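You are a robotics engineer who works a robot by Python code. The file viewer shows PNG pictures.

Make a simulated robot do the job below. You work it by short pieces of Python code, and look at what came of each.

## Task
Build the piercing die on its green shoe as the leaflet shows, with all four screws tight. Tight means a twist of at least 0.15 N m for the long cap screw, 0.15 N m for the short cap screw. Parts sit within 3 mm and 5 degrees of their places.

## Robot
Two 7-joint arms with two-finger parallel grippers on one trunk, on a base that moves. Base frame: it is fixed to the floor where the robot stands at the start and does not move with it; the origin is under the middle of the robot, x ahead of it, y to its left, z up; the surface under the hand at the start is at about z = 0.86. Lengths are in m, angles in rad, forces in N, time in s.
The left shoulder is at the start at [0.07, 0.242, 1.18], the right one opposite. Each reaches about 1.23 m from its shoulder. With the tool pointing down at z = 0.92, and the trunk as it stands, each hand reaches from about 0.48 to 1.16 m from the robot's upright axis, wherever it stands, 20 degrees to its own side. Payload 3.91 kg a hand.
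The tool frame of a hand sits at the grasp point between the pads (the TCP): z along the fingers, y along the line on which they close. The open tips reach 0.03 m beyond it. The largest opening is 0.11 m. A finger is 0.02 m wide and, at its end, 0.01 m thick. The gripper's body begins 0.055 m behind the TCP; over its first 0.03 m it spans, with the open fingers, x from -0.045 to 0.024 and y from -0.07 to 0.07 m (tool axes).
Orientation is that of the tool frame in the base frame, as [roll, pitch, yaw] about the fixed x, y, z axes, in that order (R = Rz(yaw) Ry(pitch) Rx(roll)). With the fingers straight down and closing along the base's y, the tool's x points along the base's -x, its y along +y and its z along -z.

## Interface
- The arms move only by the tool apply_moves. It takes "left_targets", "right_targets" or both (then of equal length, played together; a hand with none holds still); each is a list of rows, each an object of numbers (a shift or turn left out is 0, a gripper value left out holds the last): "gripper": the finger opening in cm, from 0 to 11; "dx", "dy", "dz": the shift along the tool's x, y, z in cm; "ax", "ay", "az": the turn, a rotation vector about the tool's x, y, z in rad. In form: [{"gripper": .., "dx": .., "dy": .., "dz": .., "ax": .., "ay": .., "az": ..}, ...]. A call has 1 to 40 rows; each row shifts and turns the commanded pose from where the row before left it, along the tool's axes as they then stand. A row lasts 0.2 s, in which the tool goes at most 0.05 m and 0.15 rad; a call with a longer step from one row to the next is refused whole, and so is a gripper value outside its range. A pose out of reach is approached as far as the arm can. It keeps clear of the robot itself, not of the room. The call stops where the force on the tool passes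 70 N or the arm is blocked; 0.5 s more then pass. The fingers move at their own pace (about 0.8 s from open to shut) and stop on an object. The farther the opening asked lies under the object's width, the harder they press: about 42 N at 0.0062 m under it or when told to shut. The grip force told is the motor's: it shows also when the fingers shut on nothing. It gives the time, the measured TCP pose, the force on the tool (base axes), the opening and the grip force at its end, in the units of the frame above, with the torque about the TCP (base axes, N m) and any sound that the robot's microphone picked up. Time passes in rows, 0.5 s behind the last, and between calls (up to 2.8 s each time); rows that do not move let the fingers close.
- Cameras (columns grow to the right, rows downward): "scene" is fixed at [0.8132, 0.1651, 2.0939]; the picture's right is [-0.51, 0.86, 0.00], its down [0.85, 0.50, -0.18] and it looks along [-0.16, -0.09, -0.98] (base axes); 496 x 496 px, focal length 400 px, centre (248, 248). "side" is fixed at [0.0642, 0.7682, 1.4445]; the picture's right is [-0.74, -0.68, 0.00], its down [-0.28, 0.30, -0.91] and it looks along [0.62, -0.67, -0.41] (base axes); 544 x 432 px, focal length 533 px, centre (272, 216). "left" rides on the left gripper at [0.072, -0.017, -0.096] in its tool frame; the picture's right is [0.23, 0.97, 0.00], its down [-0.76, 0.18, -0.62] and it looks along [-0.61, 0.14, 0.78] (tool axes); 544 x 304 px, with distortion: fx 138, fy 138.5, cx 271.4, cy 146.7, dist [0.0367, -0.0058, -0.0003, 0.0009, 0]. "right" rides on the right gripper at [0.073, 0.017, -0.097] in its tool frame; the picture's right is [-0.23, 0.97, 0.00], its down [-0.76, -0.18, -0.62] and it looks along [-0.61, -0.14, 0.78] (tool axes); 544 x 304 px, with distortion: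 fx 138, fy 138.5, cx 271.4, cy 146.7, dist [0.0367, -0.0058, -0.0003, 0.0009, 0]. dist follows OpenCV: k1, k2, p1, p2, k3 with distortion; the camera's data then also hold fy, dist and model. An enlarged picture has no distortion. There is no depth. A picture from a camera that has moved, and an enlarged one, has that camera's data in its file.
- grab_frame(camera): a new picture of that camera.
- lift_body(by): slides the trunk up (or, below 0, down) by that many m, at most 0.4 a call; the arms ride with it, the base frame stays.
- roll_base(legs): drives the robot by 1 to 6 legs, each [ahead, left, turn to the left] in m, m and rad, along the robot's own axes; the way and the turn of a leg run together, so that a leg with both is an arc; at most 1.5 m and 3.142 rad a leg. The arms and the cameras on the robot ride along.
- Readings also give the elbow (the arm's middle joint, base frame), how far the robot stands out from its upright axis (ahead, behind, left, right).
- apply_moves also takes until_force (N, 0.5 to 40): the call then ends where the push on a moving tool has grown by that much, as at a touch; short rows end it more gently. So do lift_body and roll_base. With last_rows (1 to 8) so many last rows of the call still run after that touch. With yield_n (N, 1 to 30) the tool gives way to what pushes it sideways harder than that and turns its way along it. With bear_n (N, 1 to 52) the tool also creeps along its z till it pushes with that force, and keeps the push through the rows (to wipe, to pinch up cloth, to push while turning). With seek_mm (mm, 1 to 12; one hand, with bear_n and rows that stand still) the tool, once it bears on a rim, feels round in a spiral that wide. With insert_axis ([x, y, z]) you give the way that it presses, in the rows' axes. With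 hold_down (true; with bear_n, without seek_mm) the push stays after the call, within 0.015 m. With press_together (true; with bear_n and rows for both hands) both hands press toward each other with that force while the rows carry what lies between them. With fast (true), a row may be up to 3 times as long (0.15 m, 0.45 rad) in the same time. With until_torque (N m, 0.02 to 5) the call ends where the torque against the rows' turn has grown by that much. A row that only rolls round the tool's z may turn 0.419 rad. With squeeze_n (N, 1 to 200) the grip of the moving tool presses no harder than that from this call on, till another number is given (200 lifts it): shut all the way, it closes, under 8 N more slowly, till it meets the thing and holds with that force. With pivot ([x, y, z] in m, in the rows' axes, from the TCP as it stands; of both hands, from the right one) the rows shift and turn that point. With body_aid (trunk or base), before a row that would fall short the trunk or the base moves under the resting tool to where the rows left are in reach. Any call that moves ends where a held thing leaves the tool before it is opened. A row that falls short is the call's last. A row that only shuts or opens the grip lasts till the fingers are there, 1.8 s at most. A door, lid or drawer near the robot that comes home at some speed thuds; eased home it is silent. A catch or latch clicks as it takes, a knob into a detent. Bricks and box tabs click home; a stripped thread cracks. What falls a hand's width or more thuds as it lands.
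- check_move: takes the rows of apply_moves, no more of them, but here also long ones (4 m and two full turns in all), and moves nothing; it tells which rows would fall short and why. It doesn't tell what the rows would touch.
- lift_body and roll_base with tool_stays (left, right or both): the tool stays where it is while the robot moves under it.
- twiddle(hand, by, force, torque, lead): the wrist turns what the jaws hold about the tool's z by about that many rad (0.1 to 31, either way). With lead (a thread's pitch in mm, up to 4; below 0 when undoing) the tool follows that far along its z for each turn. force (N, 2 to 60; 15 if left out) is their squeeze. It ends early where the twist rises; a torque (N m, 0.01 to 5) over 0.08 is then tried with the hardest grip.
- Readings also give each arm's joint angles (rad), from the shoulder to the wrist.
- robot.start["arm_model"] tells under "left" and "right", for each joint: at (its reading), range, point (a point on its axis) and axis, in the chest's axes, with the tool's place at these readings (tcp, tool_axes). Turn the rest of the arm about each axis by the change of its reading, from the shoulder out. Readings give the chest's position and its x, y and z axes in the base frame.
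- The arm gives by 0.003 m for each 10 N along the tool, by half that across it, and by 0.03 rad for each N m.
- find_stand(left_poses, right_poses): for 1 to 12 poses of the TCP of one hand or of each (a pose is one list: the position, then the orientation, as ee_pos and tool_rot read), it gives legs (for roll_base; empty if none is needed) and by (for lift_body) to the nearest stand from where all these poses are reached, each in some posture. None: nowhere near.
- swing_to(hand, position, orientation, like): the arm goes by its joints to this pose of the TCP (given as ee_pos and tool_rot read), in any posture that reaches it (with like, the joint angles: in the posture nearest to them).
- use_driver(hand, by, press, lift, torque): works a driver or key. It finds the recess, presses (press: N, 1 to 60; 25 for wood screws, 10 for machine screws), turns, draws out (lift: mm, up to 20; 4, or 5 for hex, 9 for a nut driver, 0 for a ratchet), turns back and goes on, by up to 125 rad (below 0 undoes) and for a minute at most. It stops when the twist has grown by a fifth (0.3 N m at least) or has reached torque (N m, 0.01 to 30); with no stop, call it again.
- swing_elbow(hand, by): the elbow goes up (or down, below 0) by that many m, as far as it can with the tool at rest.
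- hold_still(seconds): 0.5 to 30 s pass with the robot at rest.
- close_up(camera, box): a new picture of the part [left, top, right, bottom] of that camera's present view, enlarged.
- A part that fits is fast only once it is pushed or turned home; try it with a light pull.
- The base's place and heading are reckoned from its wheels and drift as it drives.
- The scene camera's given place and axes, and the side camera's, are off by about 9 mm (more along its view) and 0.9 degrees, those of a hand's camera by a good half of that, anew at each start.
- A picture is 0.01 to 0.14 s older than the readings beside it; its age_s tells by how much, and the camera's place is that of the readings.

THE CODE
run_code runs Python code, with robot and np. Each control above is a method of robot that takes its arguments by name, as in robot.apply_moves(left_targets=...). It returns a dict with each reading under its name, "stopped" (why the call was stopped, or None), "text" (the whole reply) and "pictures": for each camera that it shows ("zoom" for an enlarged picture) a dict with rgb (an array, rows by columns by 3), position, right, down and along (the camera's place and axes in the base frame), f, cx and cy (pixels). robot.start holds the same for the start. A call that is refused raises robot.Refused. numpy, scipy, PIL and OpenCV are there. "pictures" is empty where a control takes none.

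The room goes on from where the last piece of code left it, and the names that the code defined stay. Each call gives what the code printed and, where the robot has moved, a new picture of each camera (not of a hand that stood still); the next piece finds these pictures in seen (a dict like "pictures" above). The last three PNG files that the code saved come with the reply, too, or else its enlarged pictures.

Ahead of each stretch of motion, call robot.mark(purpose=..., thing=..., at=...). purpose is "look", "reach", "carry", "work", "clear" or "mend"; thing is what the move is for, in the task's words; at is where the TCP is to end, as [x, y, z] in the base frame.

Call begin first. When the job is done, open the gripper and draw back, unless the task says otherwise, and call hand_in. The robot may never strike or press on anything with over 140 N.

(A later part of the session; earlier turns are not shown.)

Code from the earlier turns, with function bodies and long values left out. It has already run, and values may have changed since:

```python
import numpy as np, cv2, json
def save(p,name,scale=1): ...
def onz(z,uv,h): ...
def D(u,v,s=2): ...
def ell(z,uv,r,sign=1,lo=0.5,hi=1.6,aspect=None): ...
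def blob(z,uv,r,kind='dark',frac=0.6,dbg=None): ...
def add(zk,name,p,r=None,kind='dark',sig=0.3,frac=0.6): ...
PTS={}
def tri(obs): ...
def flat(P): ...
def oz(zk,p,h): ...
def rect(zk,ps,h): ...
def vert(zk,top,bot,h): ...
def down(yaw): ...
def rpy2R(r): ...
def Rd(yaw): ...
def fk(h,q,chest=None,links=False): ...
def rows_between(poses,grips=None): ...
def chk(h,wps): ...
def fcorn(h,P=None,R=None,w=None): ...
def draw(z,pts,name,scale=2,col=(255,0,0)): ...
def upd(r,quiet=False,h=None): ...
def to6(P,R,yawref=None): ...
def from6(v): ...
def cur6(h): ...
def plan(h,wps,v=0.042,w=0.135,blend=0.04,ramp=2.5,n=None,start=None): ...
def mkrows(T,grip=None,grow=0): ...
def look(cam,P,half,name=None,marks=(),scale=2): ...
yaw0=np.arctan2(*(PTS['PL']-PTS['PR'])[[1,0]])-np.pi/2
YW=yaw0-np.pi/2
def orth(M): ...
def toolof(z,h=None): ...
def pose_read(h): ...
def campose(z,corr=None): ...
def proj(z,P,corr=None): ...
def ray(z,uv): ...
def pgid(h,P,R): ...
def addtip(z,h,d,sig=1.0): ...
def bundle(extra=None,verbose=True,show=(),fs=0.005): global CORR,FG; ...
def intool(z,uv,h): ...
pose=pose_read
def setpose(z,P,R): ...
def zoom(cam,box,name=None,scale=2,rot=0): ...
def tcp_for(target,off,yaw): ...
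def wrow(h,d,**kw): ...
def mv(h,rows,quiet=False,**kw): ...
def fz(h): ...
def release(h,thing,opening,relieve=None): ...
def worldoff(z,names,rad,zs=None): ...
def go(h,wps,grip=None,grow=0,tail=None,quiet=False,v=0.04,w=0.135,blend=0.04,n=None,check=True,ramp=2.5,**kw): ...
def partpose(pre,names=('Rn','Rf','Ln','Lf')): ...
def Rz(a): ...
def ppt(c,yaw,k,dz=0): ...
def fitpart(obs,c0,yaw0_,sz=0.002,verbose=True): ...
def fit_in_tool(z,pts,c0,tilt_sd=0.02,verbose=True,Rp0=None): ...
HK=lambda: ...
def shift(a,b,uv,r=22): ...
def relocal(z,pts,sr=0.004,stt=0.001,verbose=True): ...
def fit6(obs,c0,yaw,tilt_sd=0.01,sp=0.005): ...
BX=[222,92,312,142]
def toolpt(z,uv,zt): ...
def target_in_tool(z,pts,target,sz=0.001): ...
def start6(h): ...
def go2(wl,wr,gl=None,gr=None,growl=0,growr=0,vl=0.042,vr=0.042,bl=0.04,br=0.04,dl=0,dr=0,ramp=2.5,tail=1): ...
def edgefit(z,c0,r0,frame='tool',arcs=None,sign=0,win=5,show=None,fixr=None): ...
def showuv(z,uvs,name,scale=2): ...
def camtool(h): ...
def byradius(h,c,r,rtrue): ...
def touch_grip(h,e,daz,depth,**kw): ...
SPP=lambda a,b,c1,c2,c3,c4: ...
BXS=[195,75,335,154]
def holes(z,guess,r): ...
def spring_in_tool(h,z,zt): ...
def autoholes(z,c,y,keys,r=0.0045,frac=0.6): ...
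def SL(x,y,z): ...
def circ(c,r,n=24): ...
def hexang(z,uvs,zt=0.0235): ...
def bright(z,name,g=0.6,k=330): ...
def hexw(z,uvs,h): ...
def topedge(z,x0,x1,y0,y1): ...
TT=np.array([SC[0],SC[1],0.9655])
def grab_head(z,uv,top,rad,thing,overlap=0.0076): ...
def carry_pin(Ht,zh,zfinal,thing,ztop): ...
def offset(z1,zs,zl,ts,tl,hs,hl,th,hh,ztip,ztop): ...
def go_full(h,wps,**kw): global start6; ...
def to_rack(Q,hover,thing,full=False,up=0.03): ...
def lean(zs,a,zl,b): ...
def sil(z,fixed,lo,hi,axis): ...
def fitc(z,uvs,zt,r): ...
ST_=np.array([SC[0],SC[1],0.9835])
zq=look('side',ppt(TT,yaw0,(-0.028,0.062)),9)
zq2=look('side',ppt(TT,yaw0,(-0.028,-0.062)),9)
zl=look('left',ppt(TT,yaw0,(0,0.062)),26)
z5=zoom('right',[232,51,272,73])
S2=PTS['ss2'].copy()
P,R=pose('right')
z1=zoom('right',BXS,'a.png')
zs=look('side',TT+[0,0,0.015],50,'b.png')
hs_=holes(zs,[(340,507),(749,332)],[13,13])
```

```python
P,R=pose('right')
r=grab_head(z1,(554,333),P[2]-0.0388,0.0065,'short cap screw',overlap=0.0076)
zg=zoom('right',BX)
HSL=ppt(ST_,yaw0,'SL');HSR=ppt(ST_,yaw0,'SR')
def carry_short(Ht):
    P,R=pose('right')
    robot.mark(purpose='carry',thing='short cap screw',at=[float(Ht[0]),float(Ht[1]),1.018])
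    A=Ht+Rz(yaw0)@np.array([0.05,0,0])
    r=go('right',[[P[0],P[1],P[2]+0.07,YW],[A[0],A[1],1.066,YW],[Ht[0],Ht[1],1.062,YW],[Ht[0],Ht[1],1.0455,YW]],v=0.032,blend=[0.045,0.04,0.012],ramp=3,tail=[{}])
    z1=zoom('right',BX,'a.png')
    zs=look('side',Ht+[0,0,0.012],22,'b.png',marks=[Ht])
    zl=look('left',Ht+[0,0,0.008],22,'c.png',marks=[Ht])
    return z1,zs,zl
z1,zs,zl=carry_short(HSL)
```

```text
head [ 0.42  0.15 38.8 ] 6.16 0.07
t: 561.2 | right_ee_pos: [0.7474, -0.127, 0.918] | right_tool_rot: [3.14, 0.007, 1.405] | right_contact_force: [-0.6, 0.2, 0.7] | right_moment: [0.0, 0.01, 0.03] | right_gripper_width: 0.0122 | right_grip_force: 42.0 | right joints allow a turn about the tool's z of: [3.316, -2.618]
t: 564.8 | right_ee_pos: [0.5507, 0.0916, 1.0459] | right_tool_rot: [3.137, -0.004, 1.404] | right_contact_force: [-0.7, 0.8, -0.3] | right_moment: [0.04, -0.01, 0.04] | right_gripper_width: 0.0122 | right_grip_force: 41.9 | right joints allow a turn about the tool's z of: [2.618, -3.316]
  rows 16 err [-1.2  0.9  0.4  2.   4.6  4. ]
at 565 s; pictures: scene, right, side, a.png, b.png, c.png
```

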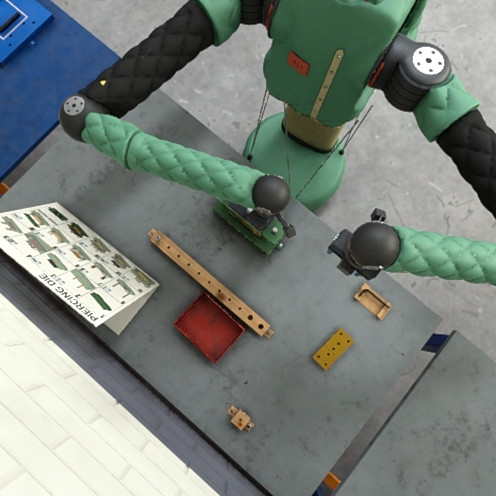

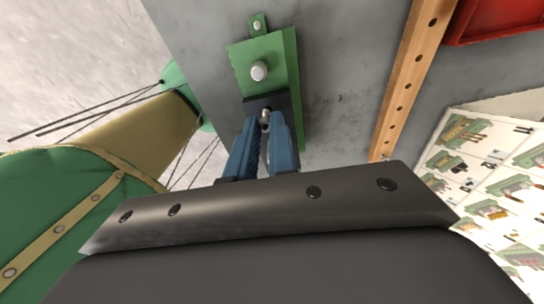

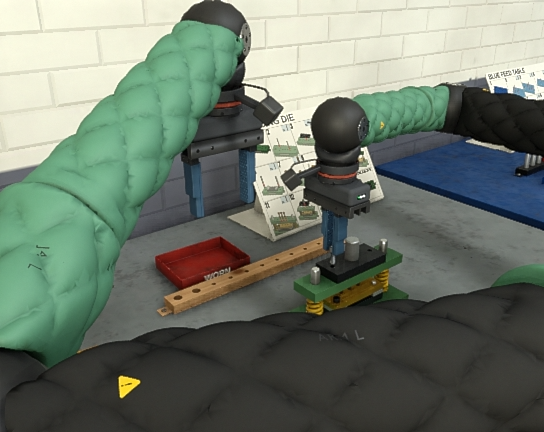

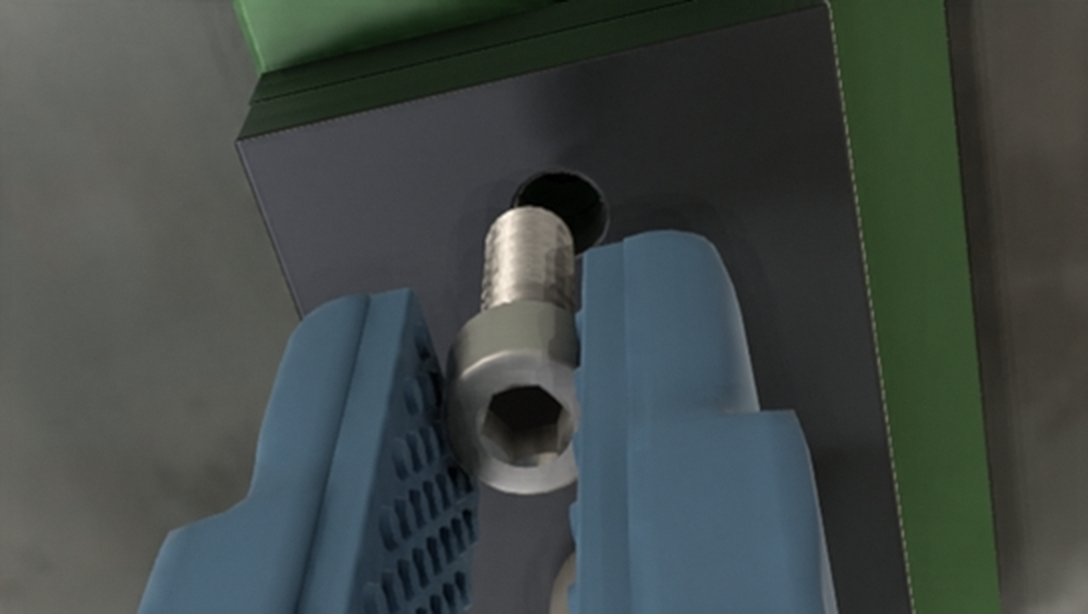

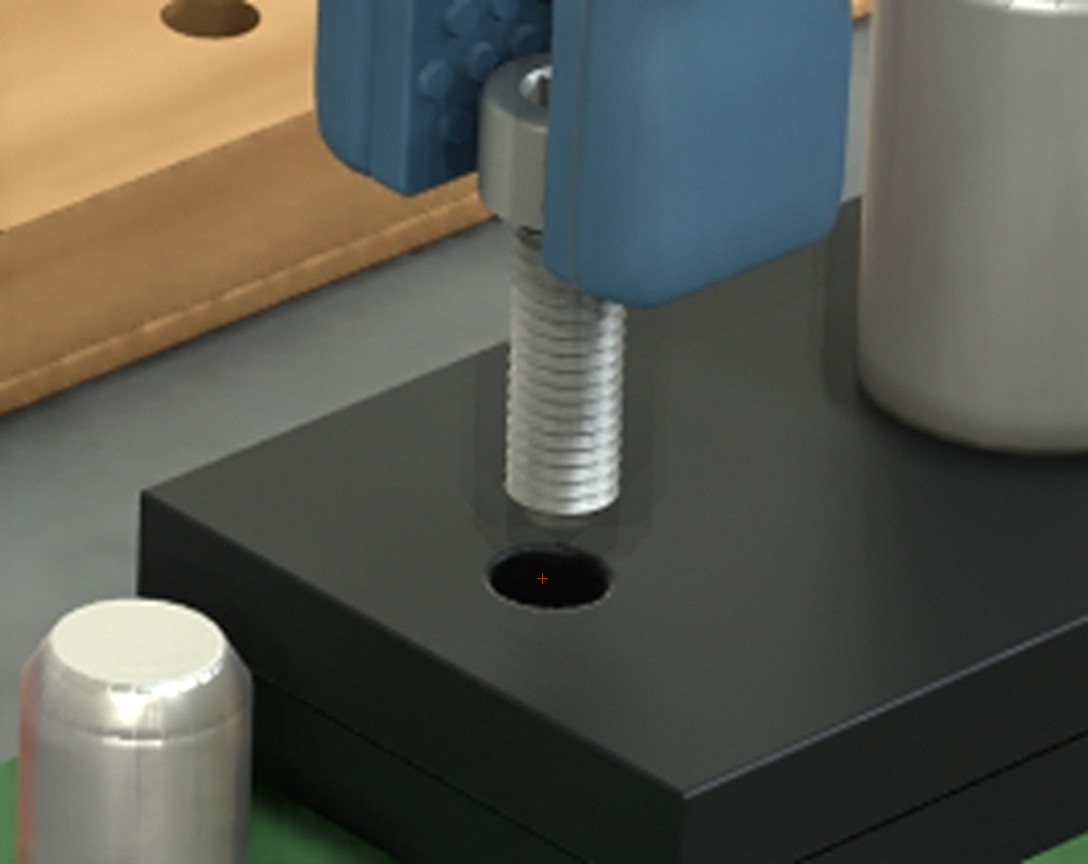

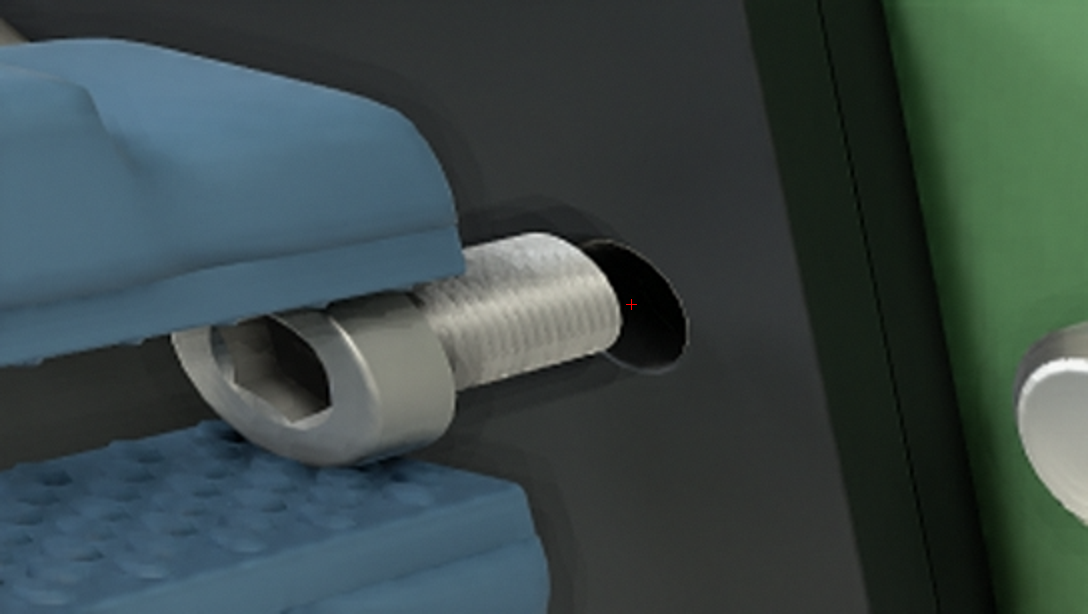

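```python
d,gap=offset(z1,zs,zl,(562,489),(566,291),(549,578),(627,307),(529,249),(561,215),0.0535,0.9835)
assert np.abs(d).max()<3.5
rows=[dict(dx=d[0]/10,dy=d[1]/10,dz=0.2),dict(dz=0.25),dict(dz=0.3),dict(dz=0.4),dict(dz=0.4,dx=0.025,dy=0.015),dict(dz=0.4,dx=0.02,dy=0.015)]+[dict(dz=0.35)]*4
r=mv('right',rows,until_force=9)
z1=zoom('right',BX,'a.png')
zs=look('side',HSL+[0,0,0.012],22,'b.png',marks=[HSL])
```

```text
side+left [-1.6   2.54  8.86] hand [-1.3   2.5   8.86] tip in tool [ 0.45 -0.89 53.5 ] [-0.22 -1.14 53.99]
t: 567.5 | right_ee_pos: [0.5526, 0.0902, 1.0184] | right_tool_rot: [3.138, -0.007, 1.405] | right_contact_force: [-2.4, 0.8, 2.4] | right_moment: [0.0, 0.05, 0.0] | right_gripper_width: 0.0122 | right_grip_force: 42.4 | right joints allow a turn about the tool's z of: [2.618, -3.316] | stopped in row 10 (right hand): the force on the tool changed by as much as was asked; the commanded pose now lies on the row's line, as far along as the tool got
at 567 s; pictures: scene, right, side, a.png, b.png
```

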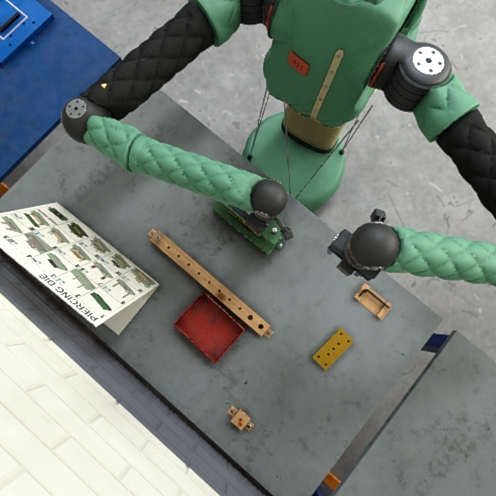

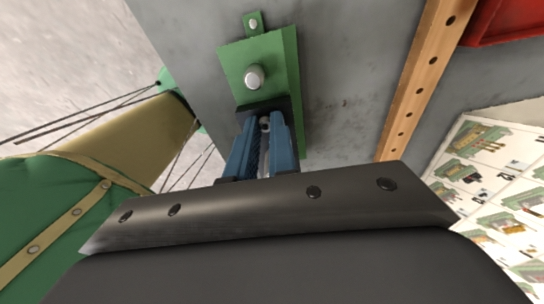

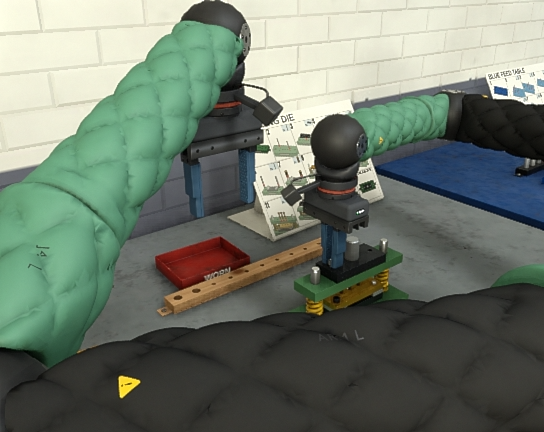

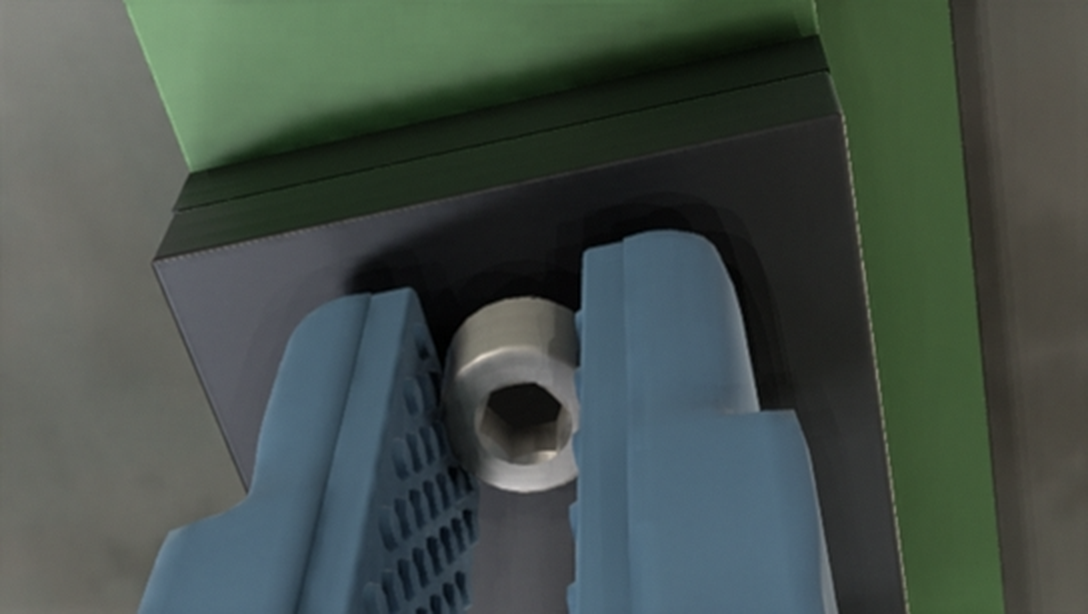

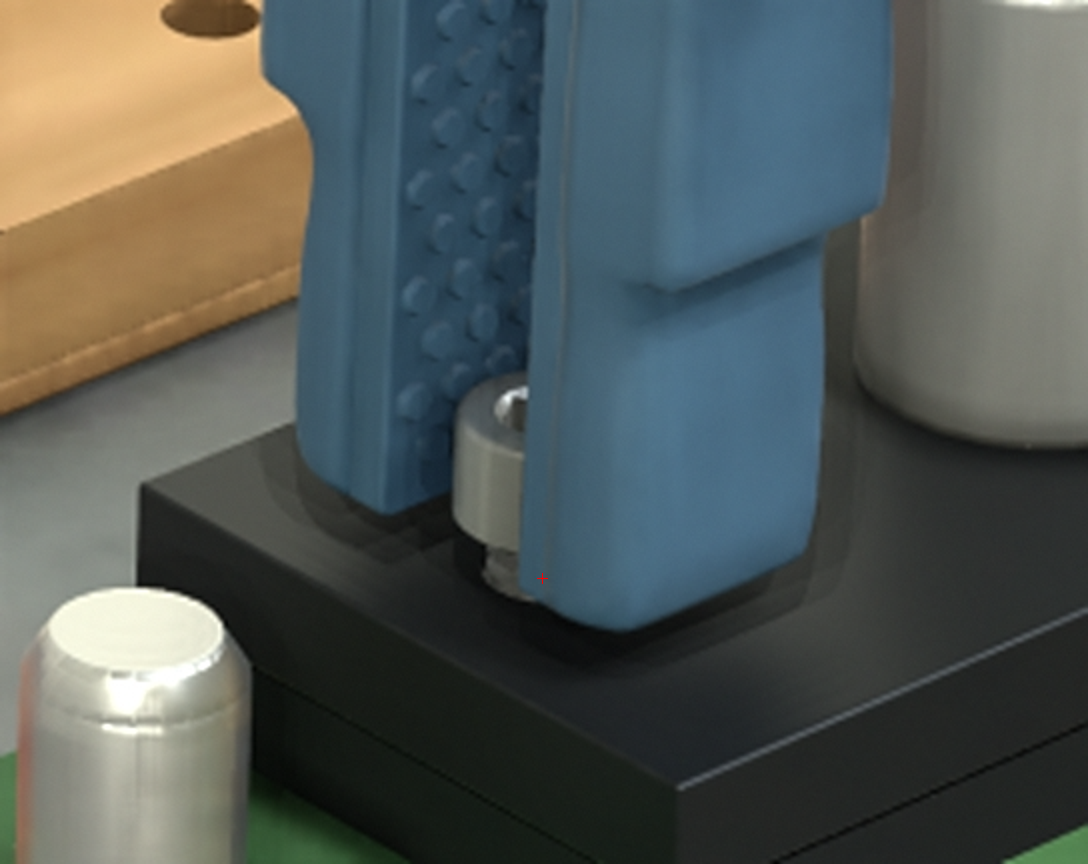

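```python
release('right','short cap screw',2.1)
S1=PTS['ss1'].copy();S1[2]=0.8955
robot.mark(purpose='reach',thing='short cap screw',at=[float(S1[0]),float(S1[1]),0.9185])
P,R=pose('right')
A=SL(0.075,0.035,1.06)
r=go('right',[[P[0],P[1],1.056,YW],[*A,YW],[S1[0],S1[1],0.98,YW],[S1[0],S1[1],0.935,YW]],grip=2.8,grow=6,v=0.035,blend=[0.018,0.03,0.028],tail=[{}])
z1=zoom('right',BXS,'a.png')
zs=look('side',TT+[0,0,0.015],50,'b.png')
```

```text
t: 572.0 | right_ee_pos: [0.7402, -0.1731, 0.9356] | right_tool_rot: [3.138, -0.001, 1.402] | right_contact_force: [-0.5, 0.8, -0.7] | right_moment: [0.01, 0.01, 0.02] | right_gripper_width: 0.0281 | right_grip_force: 0.0 | right joints allow a turn about the tool's z of: [3.316, -2.618]
  rows 15 err [-0.7 -5.9  0.6 -0.   3.6  1. ]
at 572 s; pictures: scene, right, side, a.png, b.png
```

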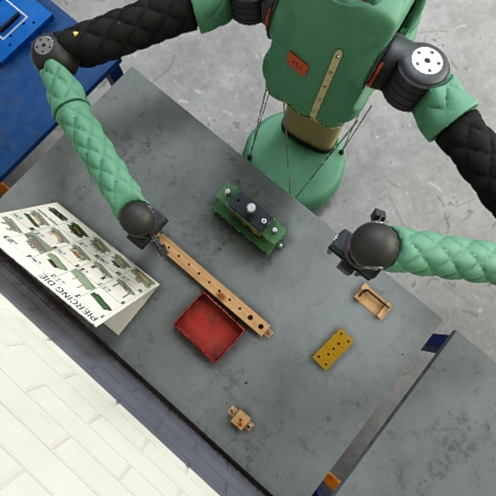

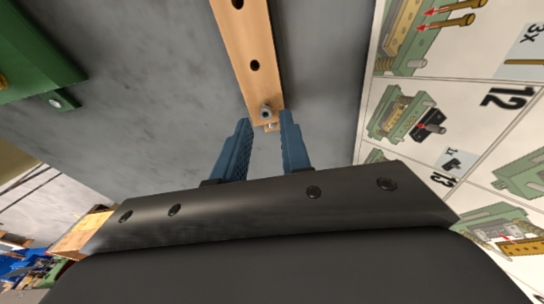

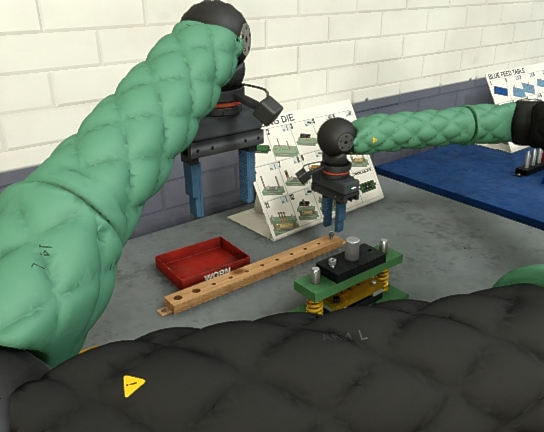

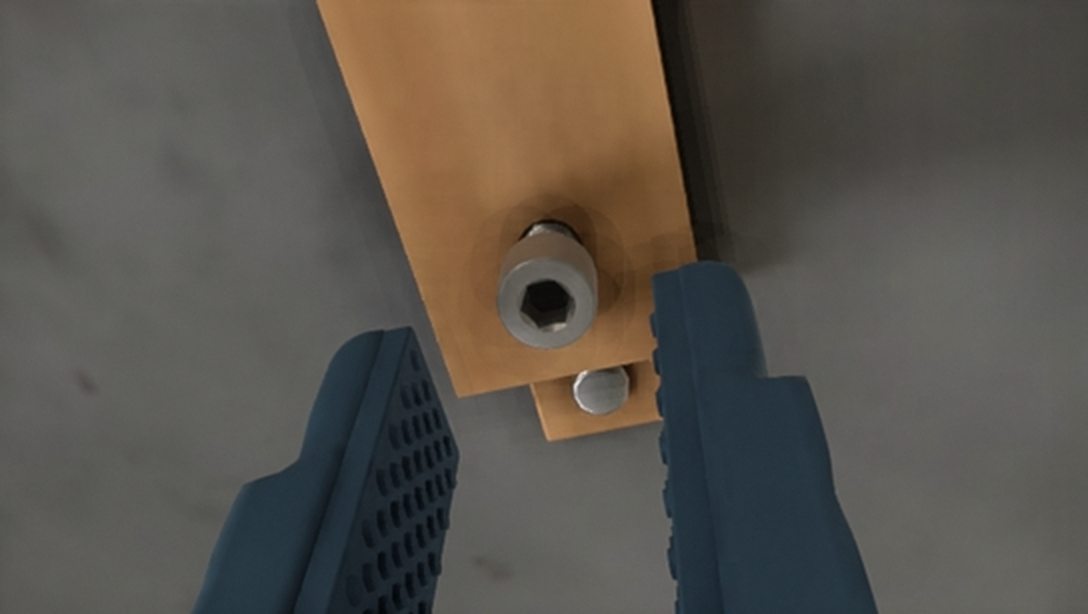

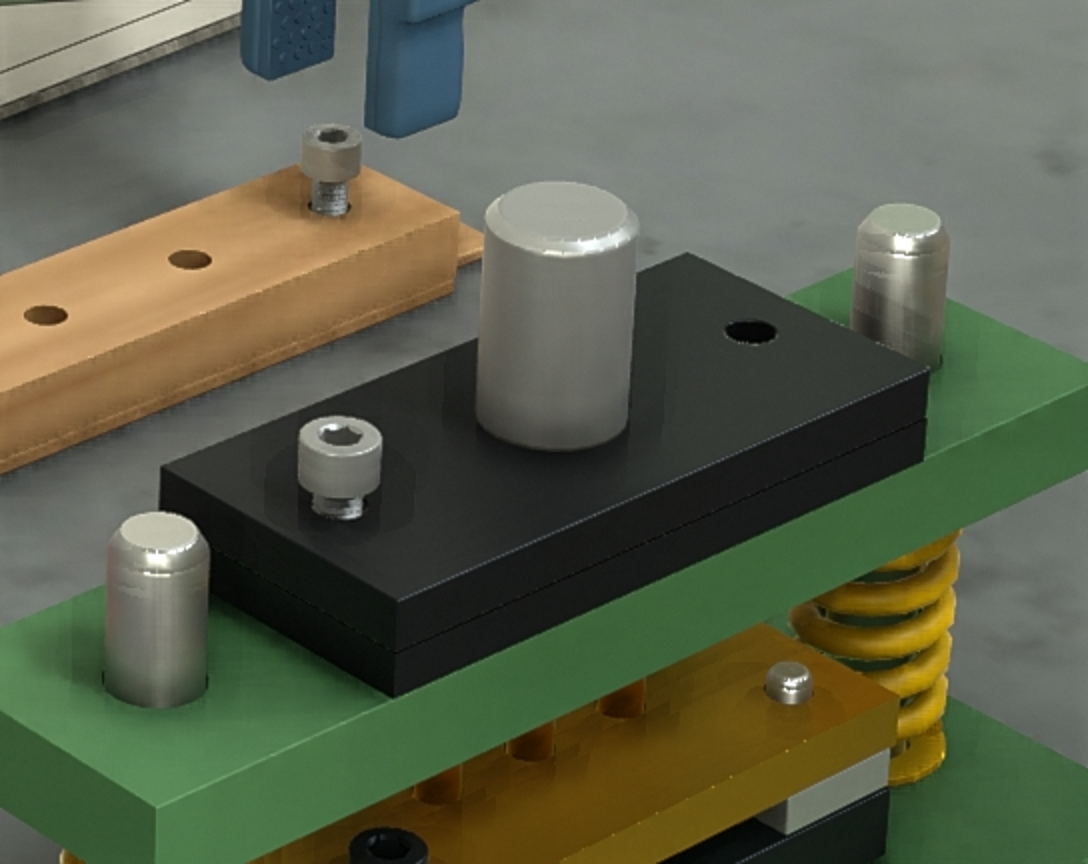

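```python
zz=robot.close_up(camera='right',box=BXS)
print({k:v for k,v in zz.items() if k in('t','right_ee_pos','text')})
z1b=zz['pictures']['zoom'];print(z1b['position'],z1['position'])
z1=zoom('right',BXS,'a.png')
P,R=pose('right');e=toolpt(z1,D(547,303),0.039);print(e*1000,R.T@(S1-P)*1000)
```

```text
{'text': '3.92 times; it has an f, cx and cy of its own'}
[ 0.7684 -0.1027  1.0352] [ 0.7688 -0.1045  1.0322]
[ 4.9873  0.475  39.    ] [ 5.8711 -0.4039 40.1047]
at 572 s; pictures: a.png
```

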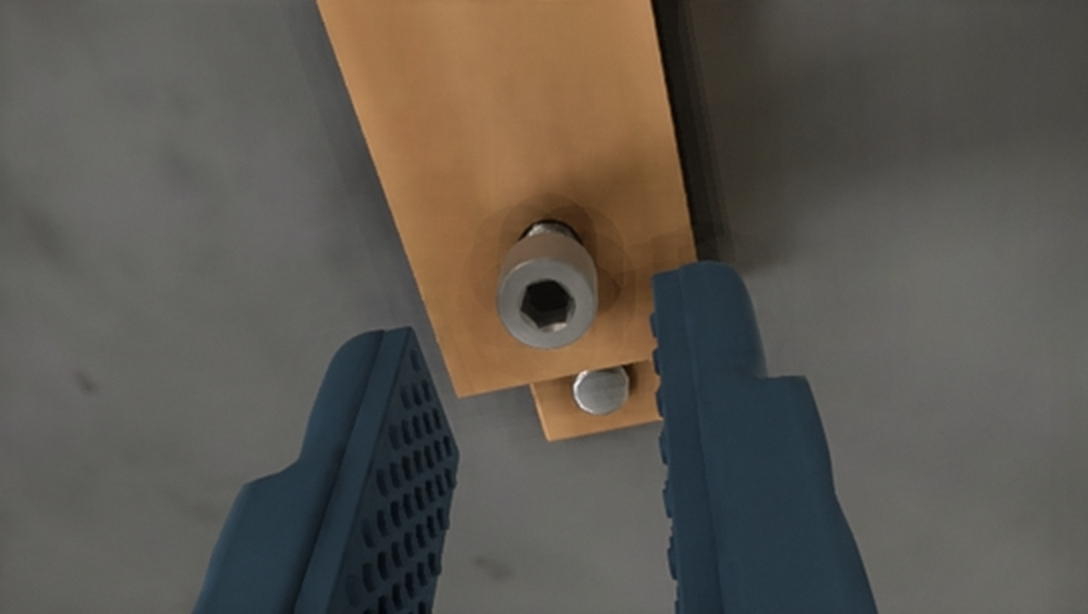

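```python
rows=[dict(dx=0.28,dy=0.04,dz=0.45),dict(dx=0.16,dy=0.025,dz=0.7),dict(dz=0.45,gripper=2.1),dict(gripper=0)]
r=mv('right',rows)
zg=zoom('right',BX,'a.png')
zs=look('side',S1,25,'b.png',marks=list(fcorn('right').values())+[S1])
```

```text
t: 573.4 | right_ee_pos: [0.7412, -0.1645, 0.9188] | right_tool_rot: [3.14, 0.002, 1.401] | right_contact_force: [-0.3, -0.4, 1.9] | right_moment: [-0.03, 0.04, -0.01] | right_gripper_width: 0.0119 | right_grip_force: 41.9 | right joints allow a turn about the tool's z of: [3.316, -2.618]
at 573 s; pictures: scene, right, side, a.png, b.png
```

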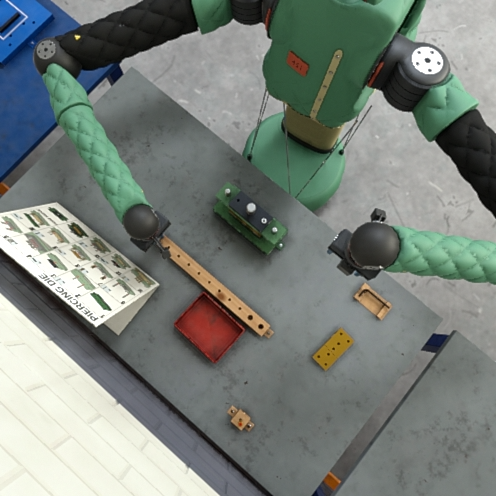

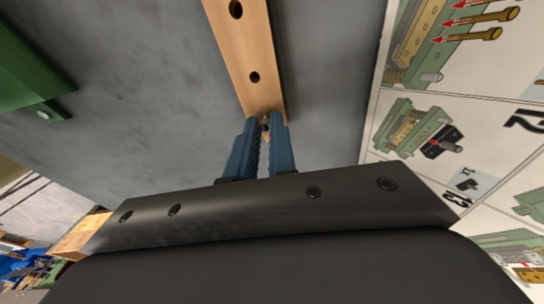

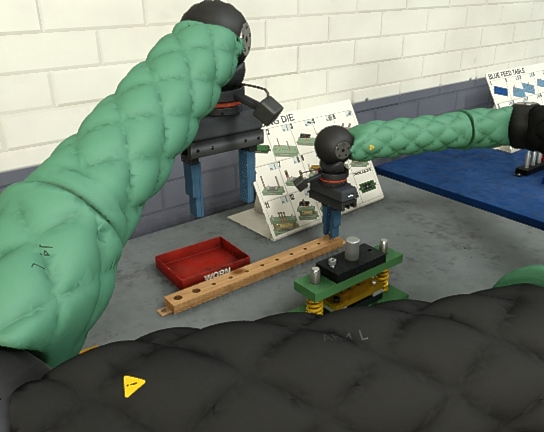

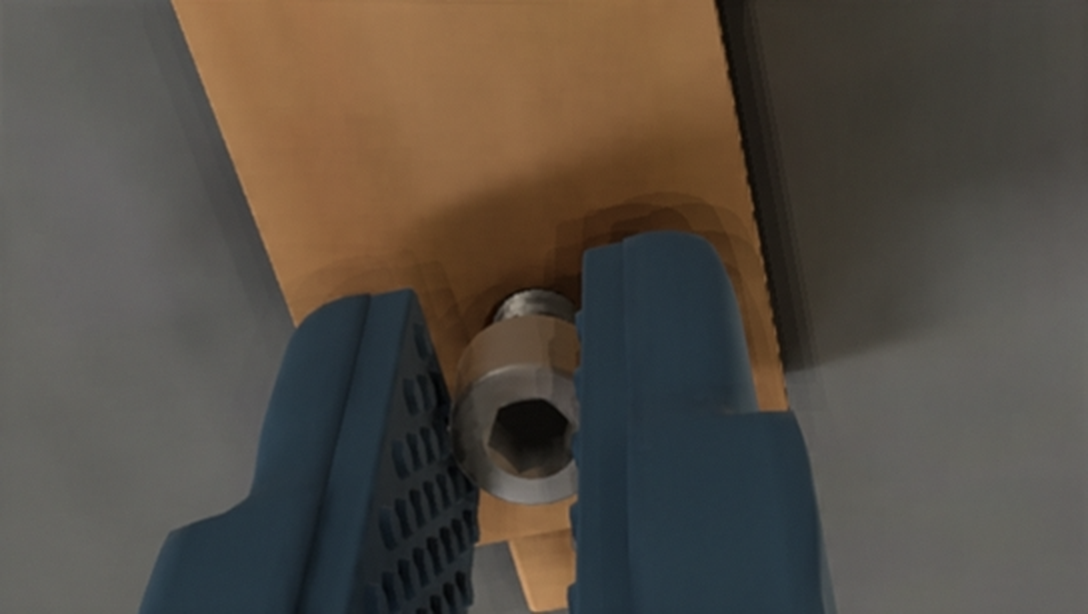

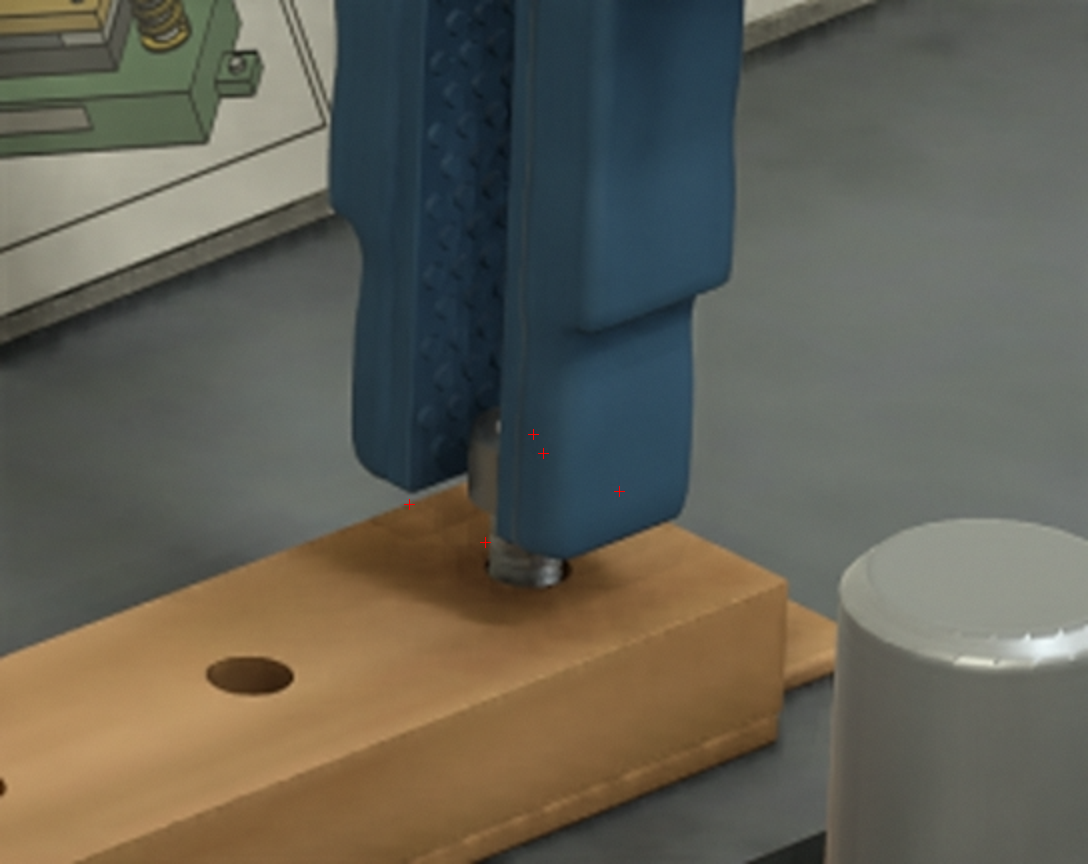

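```python
print(toolpt(zg,D(529,437),0.023)*1000)
HSR2=HSR+Rz(yaw0)@np.array([0.0008,-0.0006,0])
z1,zs,zl=carry_short(HSR2)
```

```text
[-0.9547 -0.1351 23.    ]
t: 576.8 | right_ee_pos: [0.5365, -0.0058, 1.0441] | right_tool_rot: [3.138, 0.002, 1.401] | right_contact_force: [0.5, -0.2, 0.3] | right_moment: [-0.03, 0.03, -0.04] | right_gripper_width: 0.0119 | right_grip_force: 42.2 | right joints allow a turn about the tool's z of: [2.793, -3.142]
  rows 15 err [ 0.  -1.1 -1.4 -1.   3.6 -2. ]
at 577 s; pictures: scene, right, side, a.png, b.png, c.png
```

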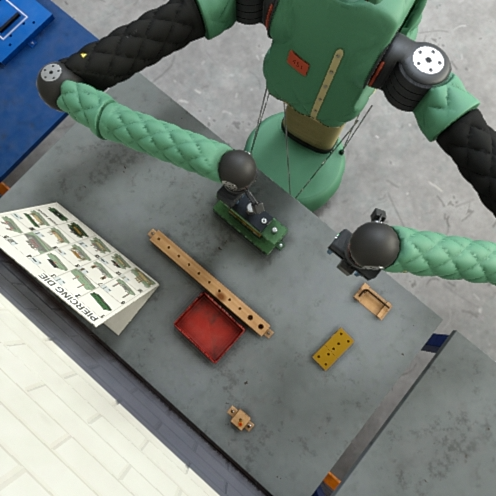

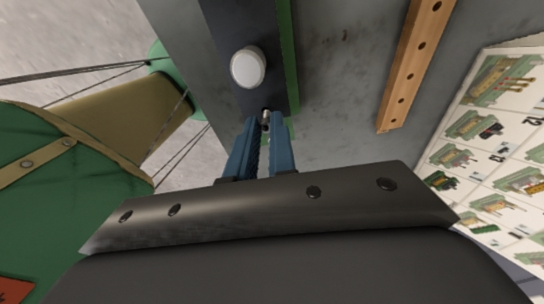

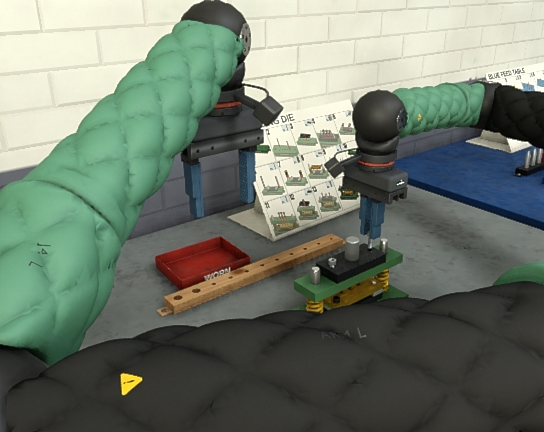

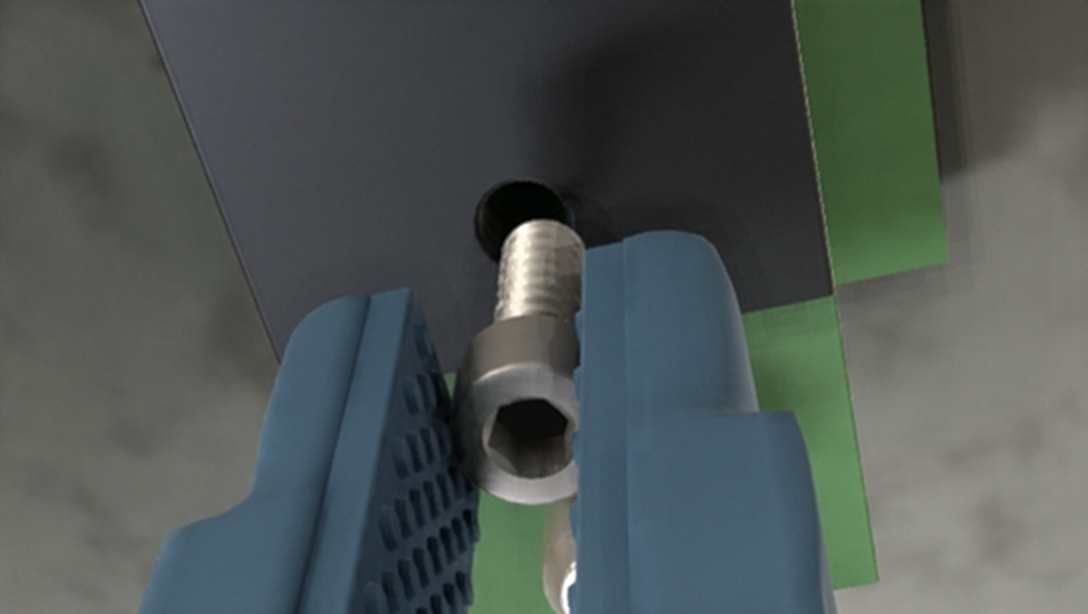

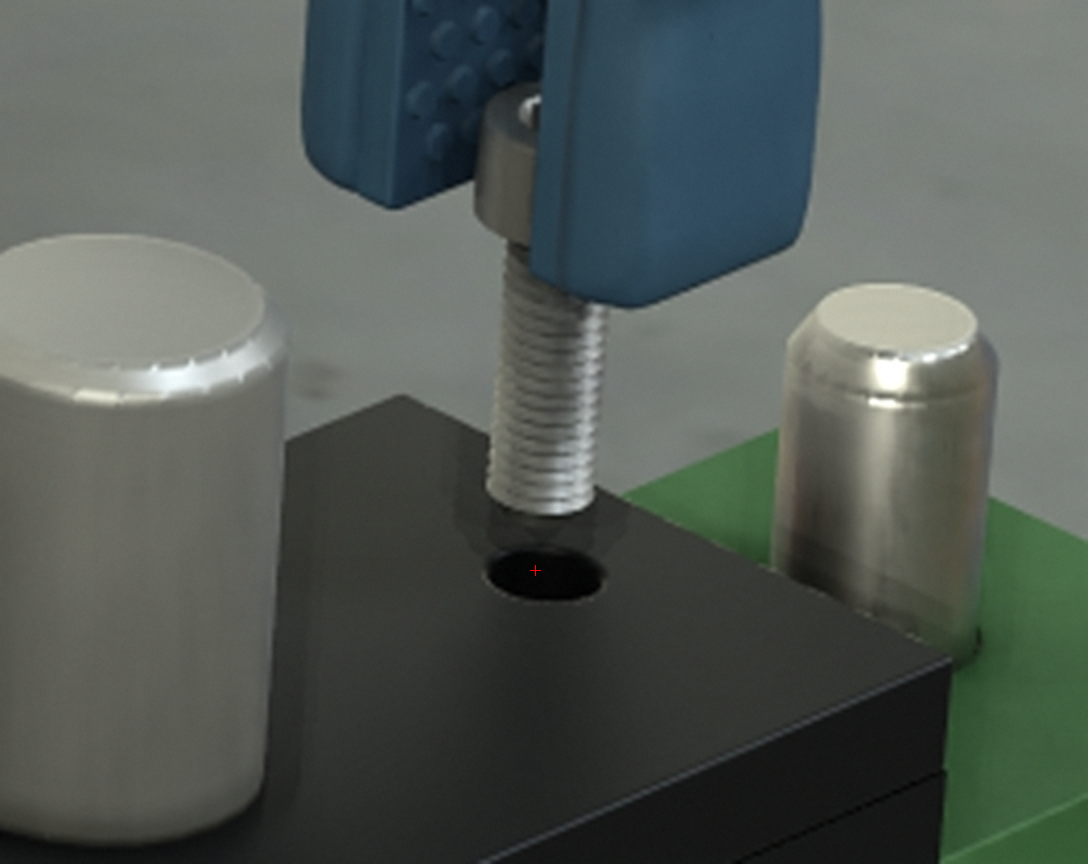

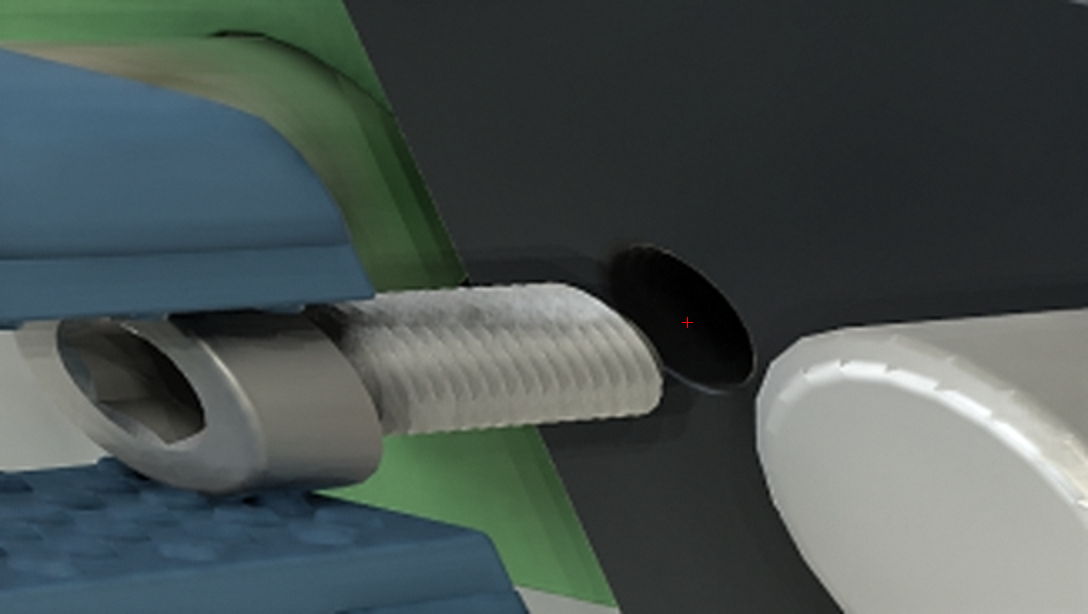

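```python
d,gap=offset(z1,zs,zl,(540,490),(596,349),(544,575),(683,319),(543,262),(523,224),0.0535,0.9835)
assert np.abs(d).max()<3.5
rows=[dict(dx=d[0]/10,dy=d[1]/10,dz=0.2),dict(dz=0.25),dict(dz=0.3),dict(dz=0.4),dict(dz=0.4,dx=0.015,dy=0.01),dict(dz=0.4,dx=0.015,dy=0.01)]+[dict(dz=0.35)]*4
r=mv('right',rows,until_force=9)
z1=zoom('right',BX,'a.png')
zs=look('side',TT+[0,0,0.015],50,'b.png')
zs2=look('side',HSR+[0,0,0.008],14,'c.png',marks=circ(HSR+[0,0,0.012],0.0065,12)+circ(HSR+[0,0,0.004],0.0065,12))
```

```text
side+left [ 1.02 -1.77  6.19] hand [ 1.31 -1.8   6.19] tip in tool [-1.07  0.04 53.5 ] [-0.74  1.31 55.09]
t: 579.2 | right_ee_pos: [0.538, -0.0034, 1.0184] | right_tool_rot: [3.14, 0.004, 1.401] | right_contact_force: [-1.2, -1.7, 0.6] | right_moment: [-0.08, 0.08, 0.01] | right_gripper_width: 0.0119 | right_grip_force: 41.9 | right joints allow a turn about the tool's z of: [2.618, -3.142] | stopped in row 10 (right hand): the force on the tool changed by as much as was asked; the commanded pose now lies on the row's line, as far along as the tool got
at 579 s; pictures: scene, right, side, a.png, b.png, c.png
```

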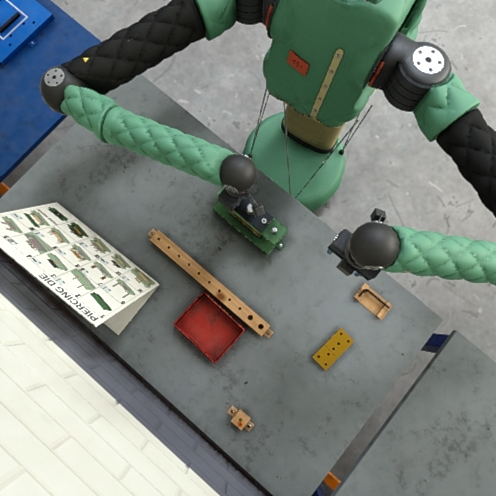

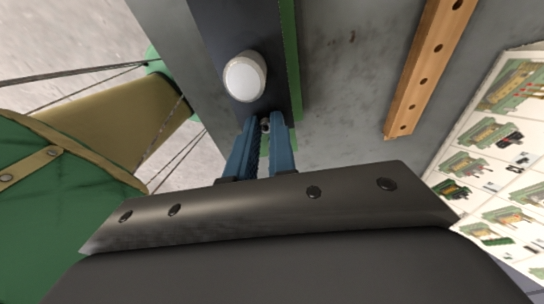

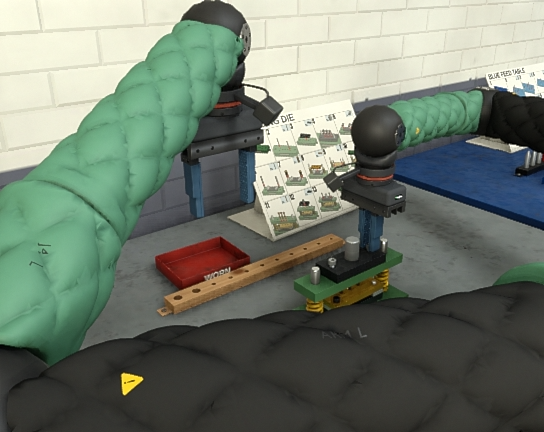

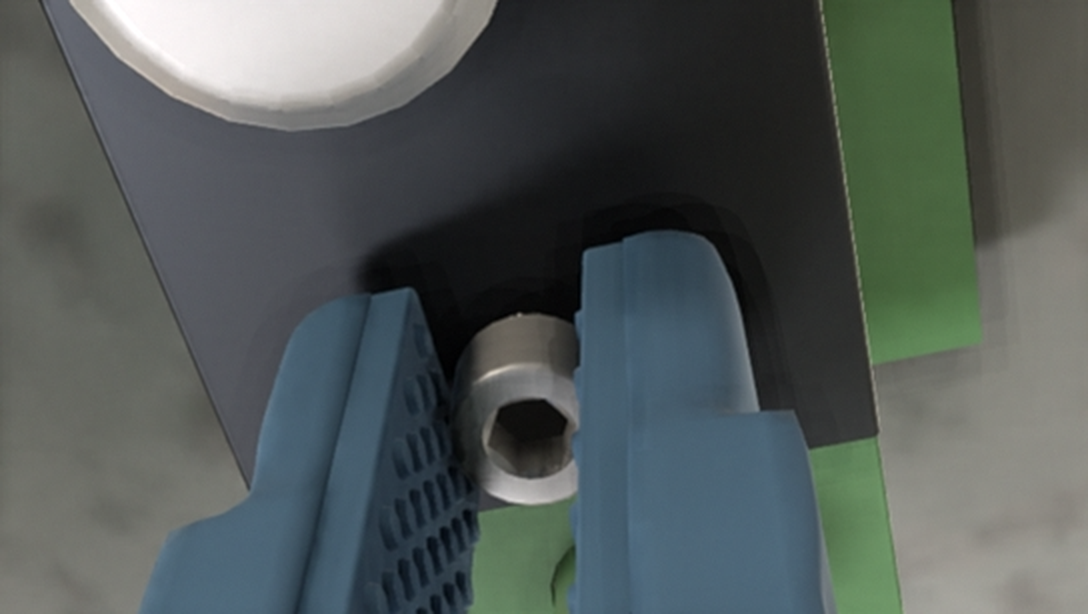

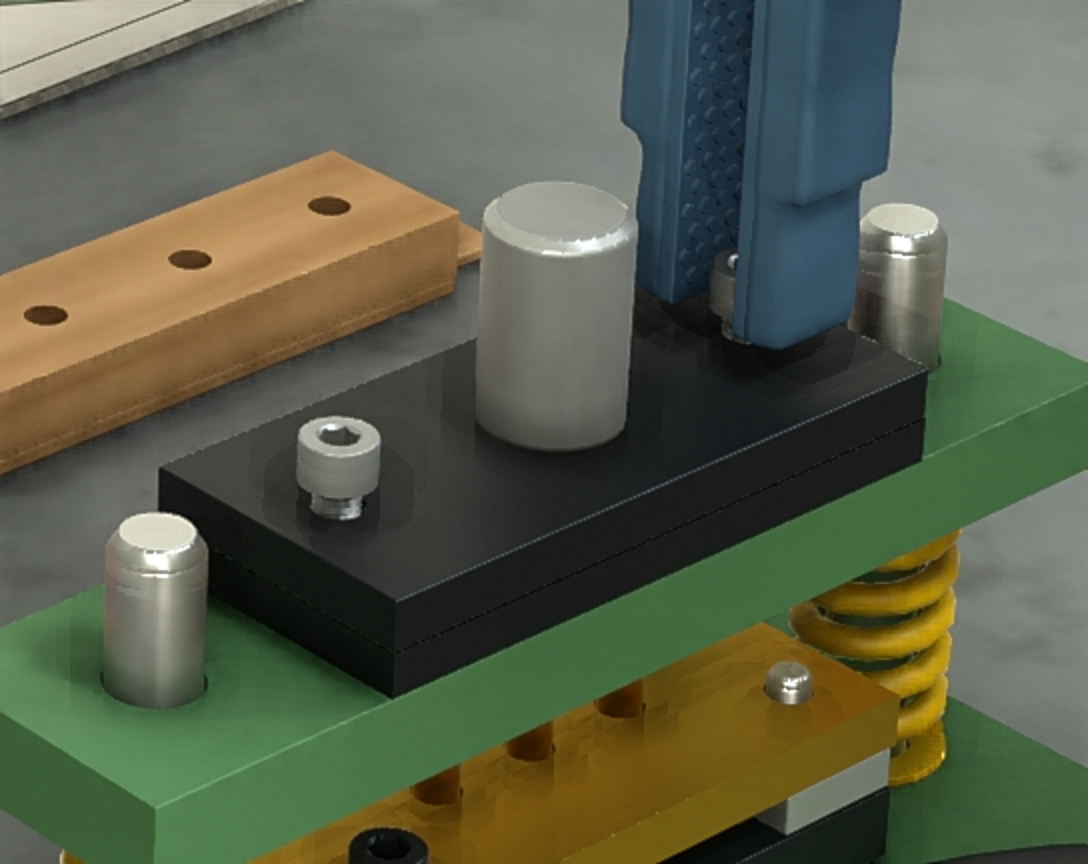

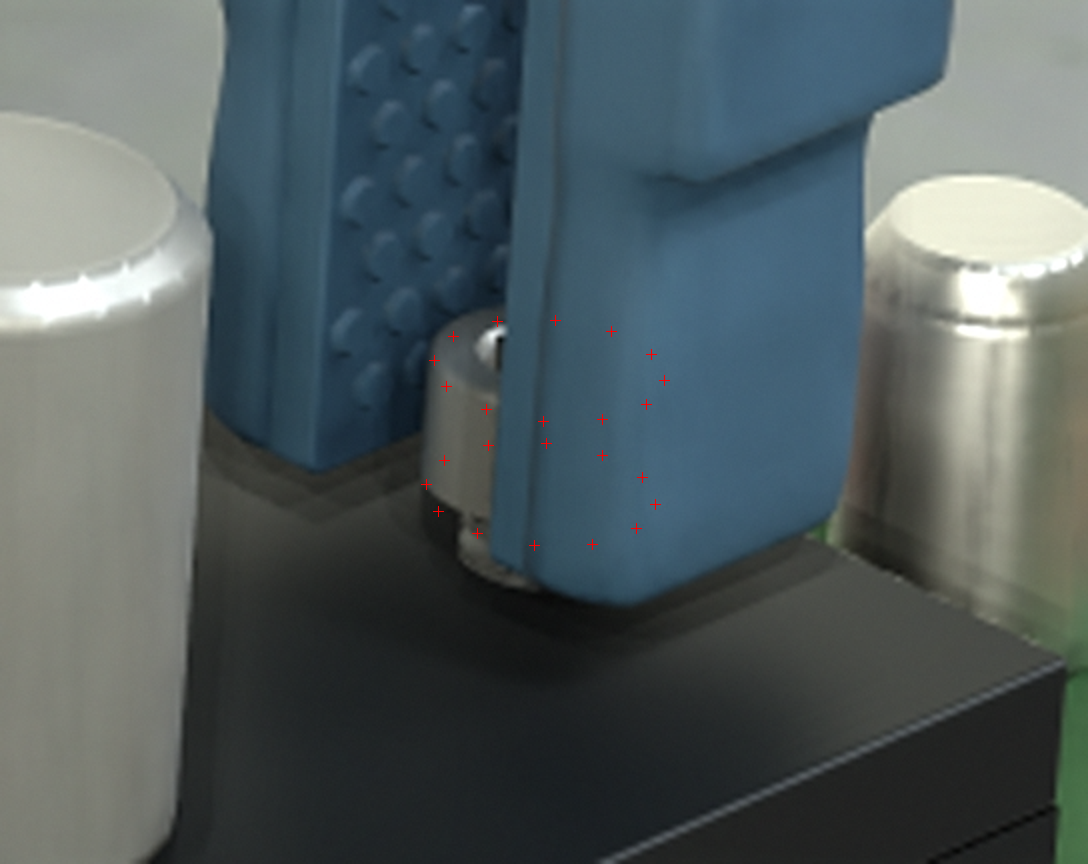

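```python
robot.mark(purpose='work',thing='short cap screw',at=[float(HSR[0]),float(HSR[1]),1.015])
r=upd(robot.twiddle(hand='right',by=31,force=15,torque=0.25,lead=0.95),h='right')
print(r['stopped'])
z1=zoom('right',BX,'a.png')
zs2=look('side',HSR+[0,0,0.008],14,'c.png',marks=circ(HSR+[0,0,0.008],0.0065,12)+circ(HSR,0.0065,12))
zs=look('side',TT+[0,0,0.015],50,'b.png')
```

```text
t: 643.7 | right_ee_pos: [0.5348, -0.0051, 1.0147] | right_tool_rot: [3.13, -0.018, -0.881] | right_contact_force: [-0.4, 0.4, 0.1] | right_mean force: [0.43, 0.06, -0.34] | right_moment: [0.0, -0.03, 0.01] | right_gripper_width: 0.0212 | right_grip_force: 0.1 | fingers rolled: 21.118 | strokes: 8
None
at 644 s; pictures: scene, right, side, a.png, c.png, b.png
```

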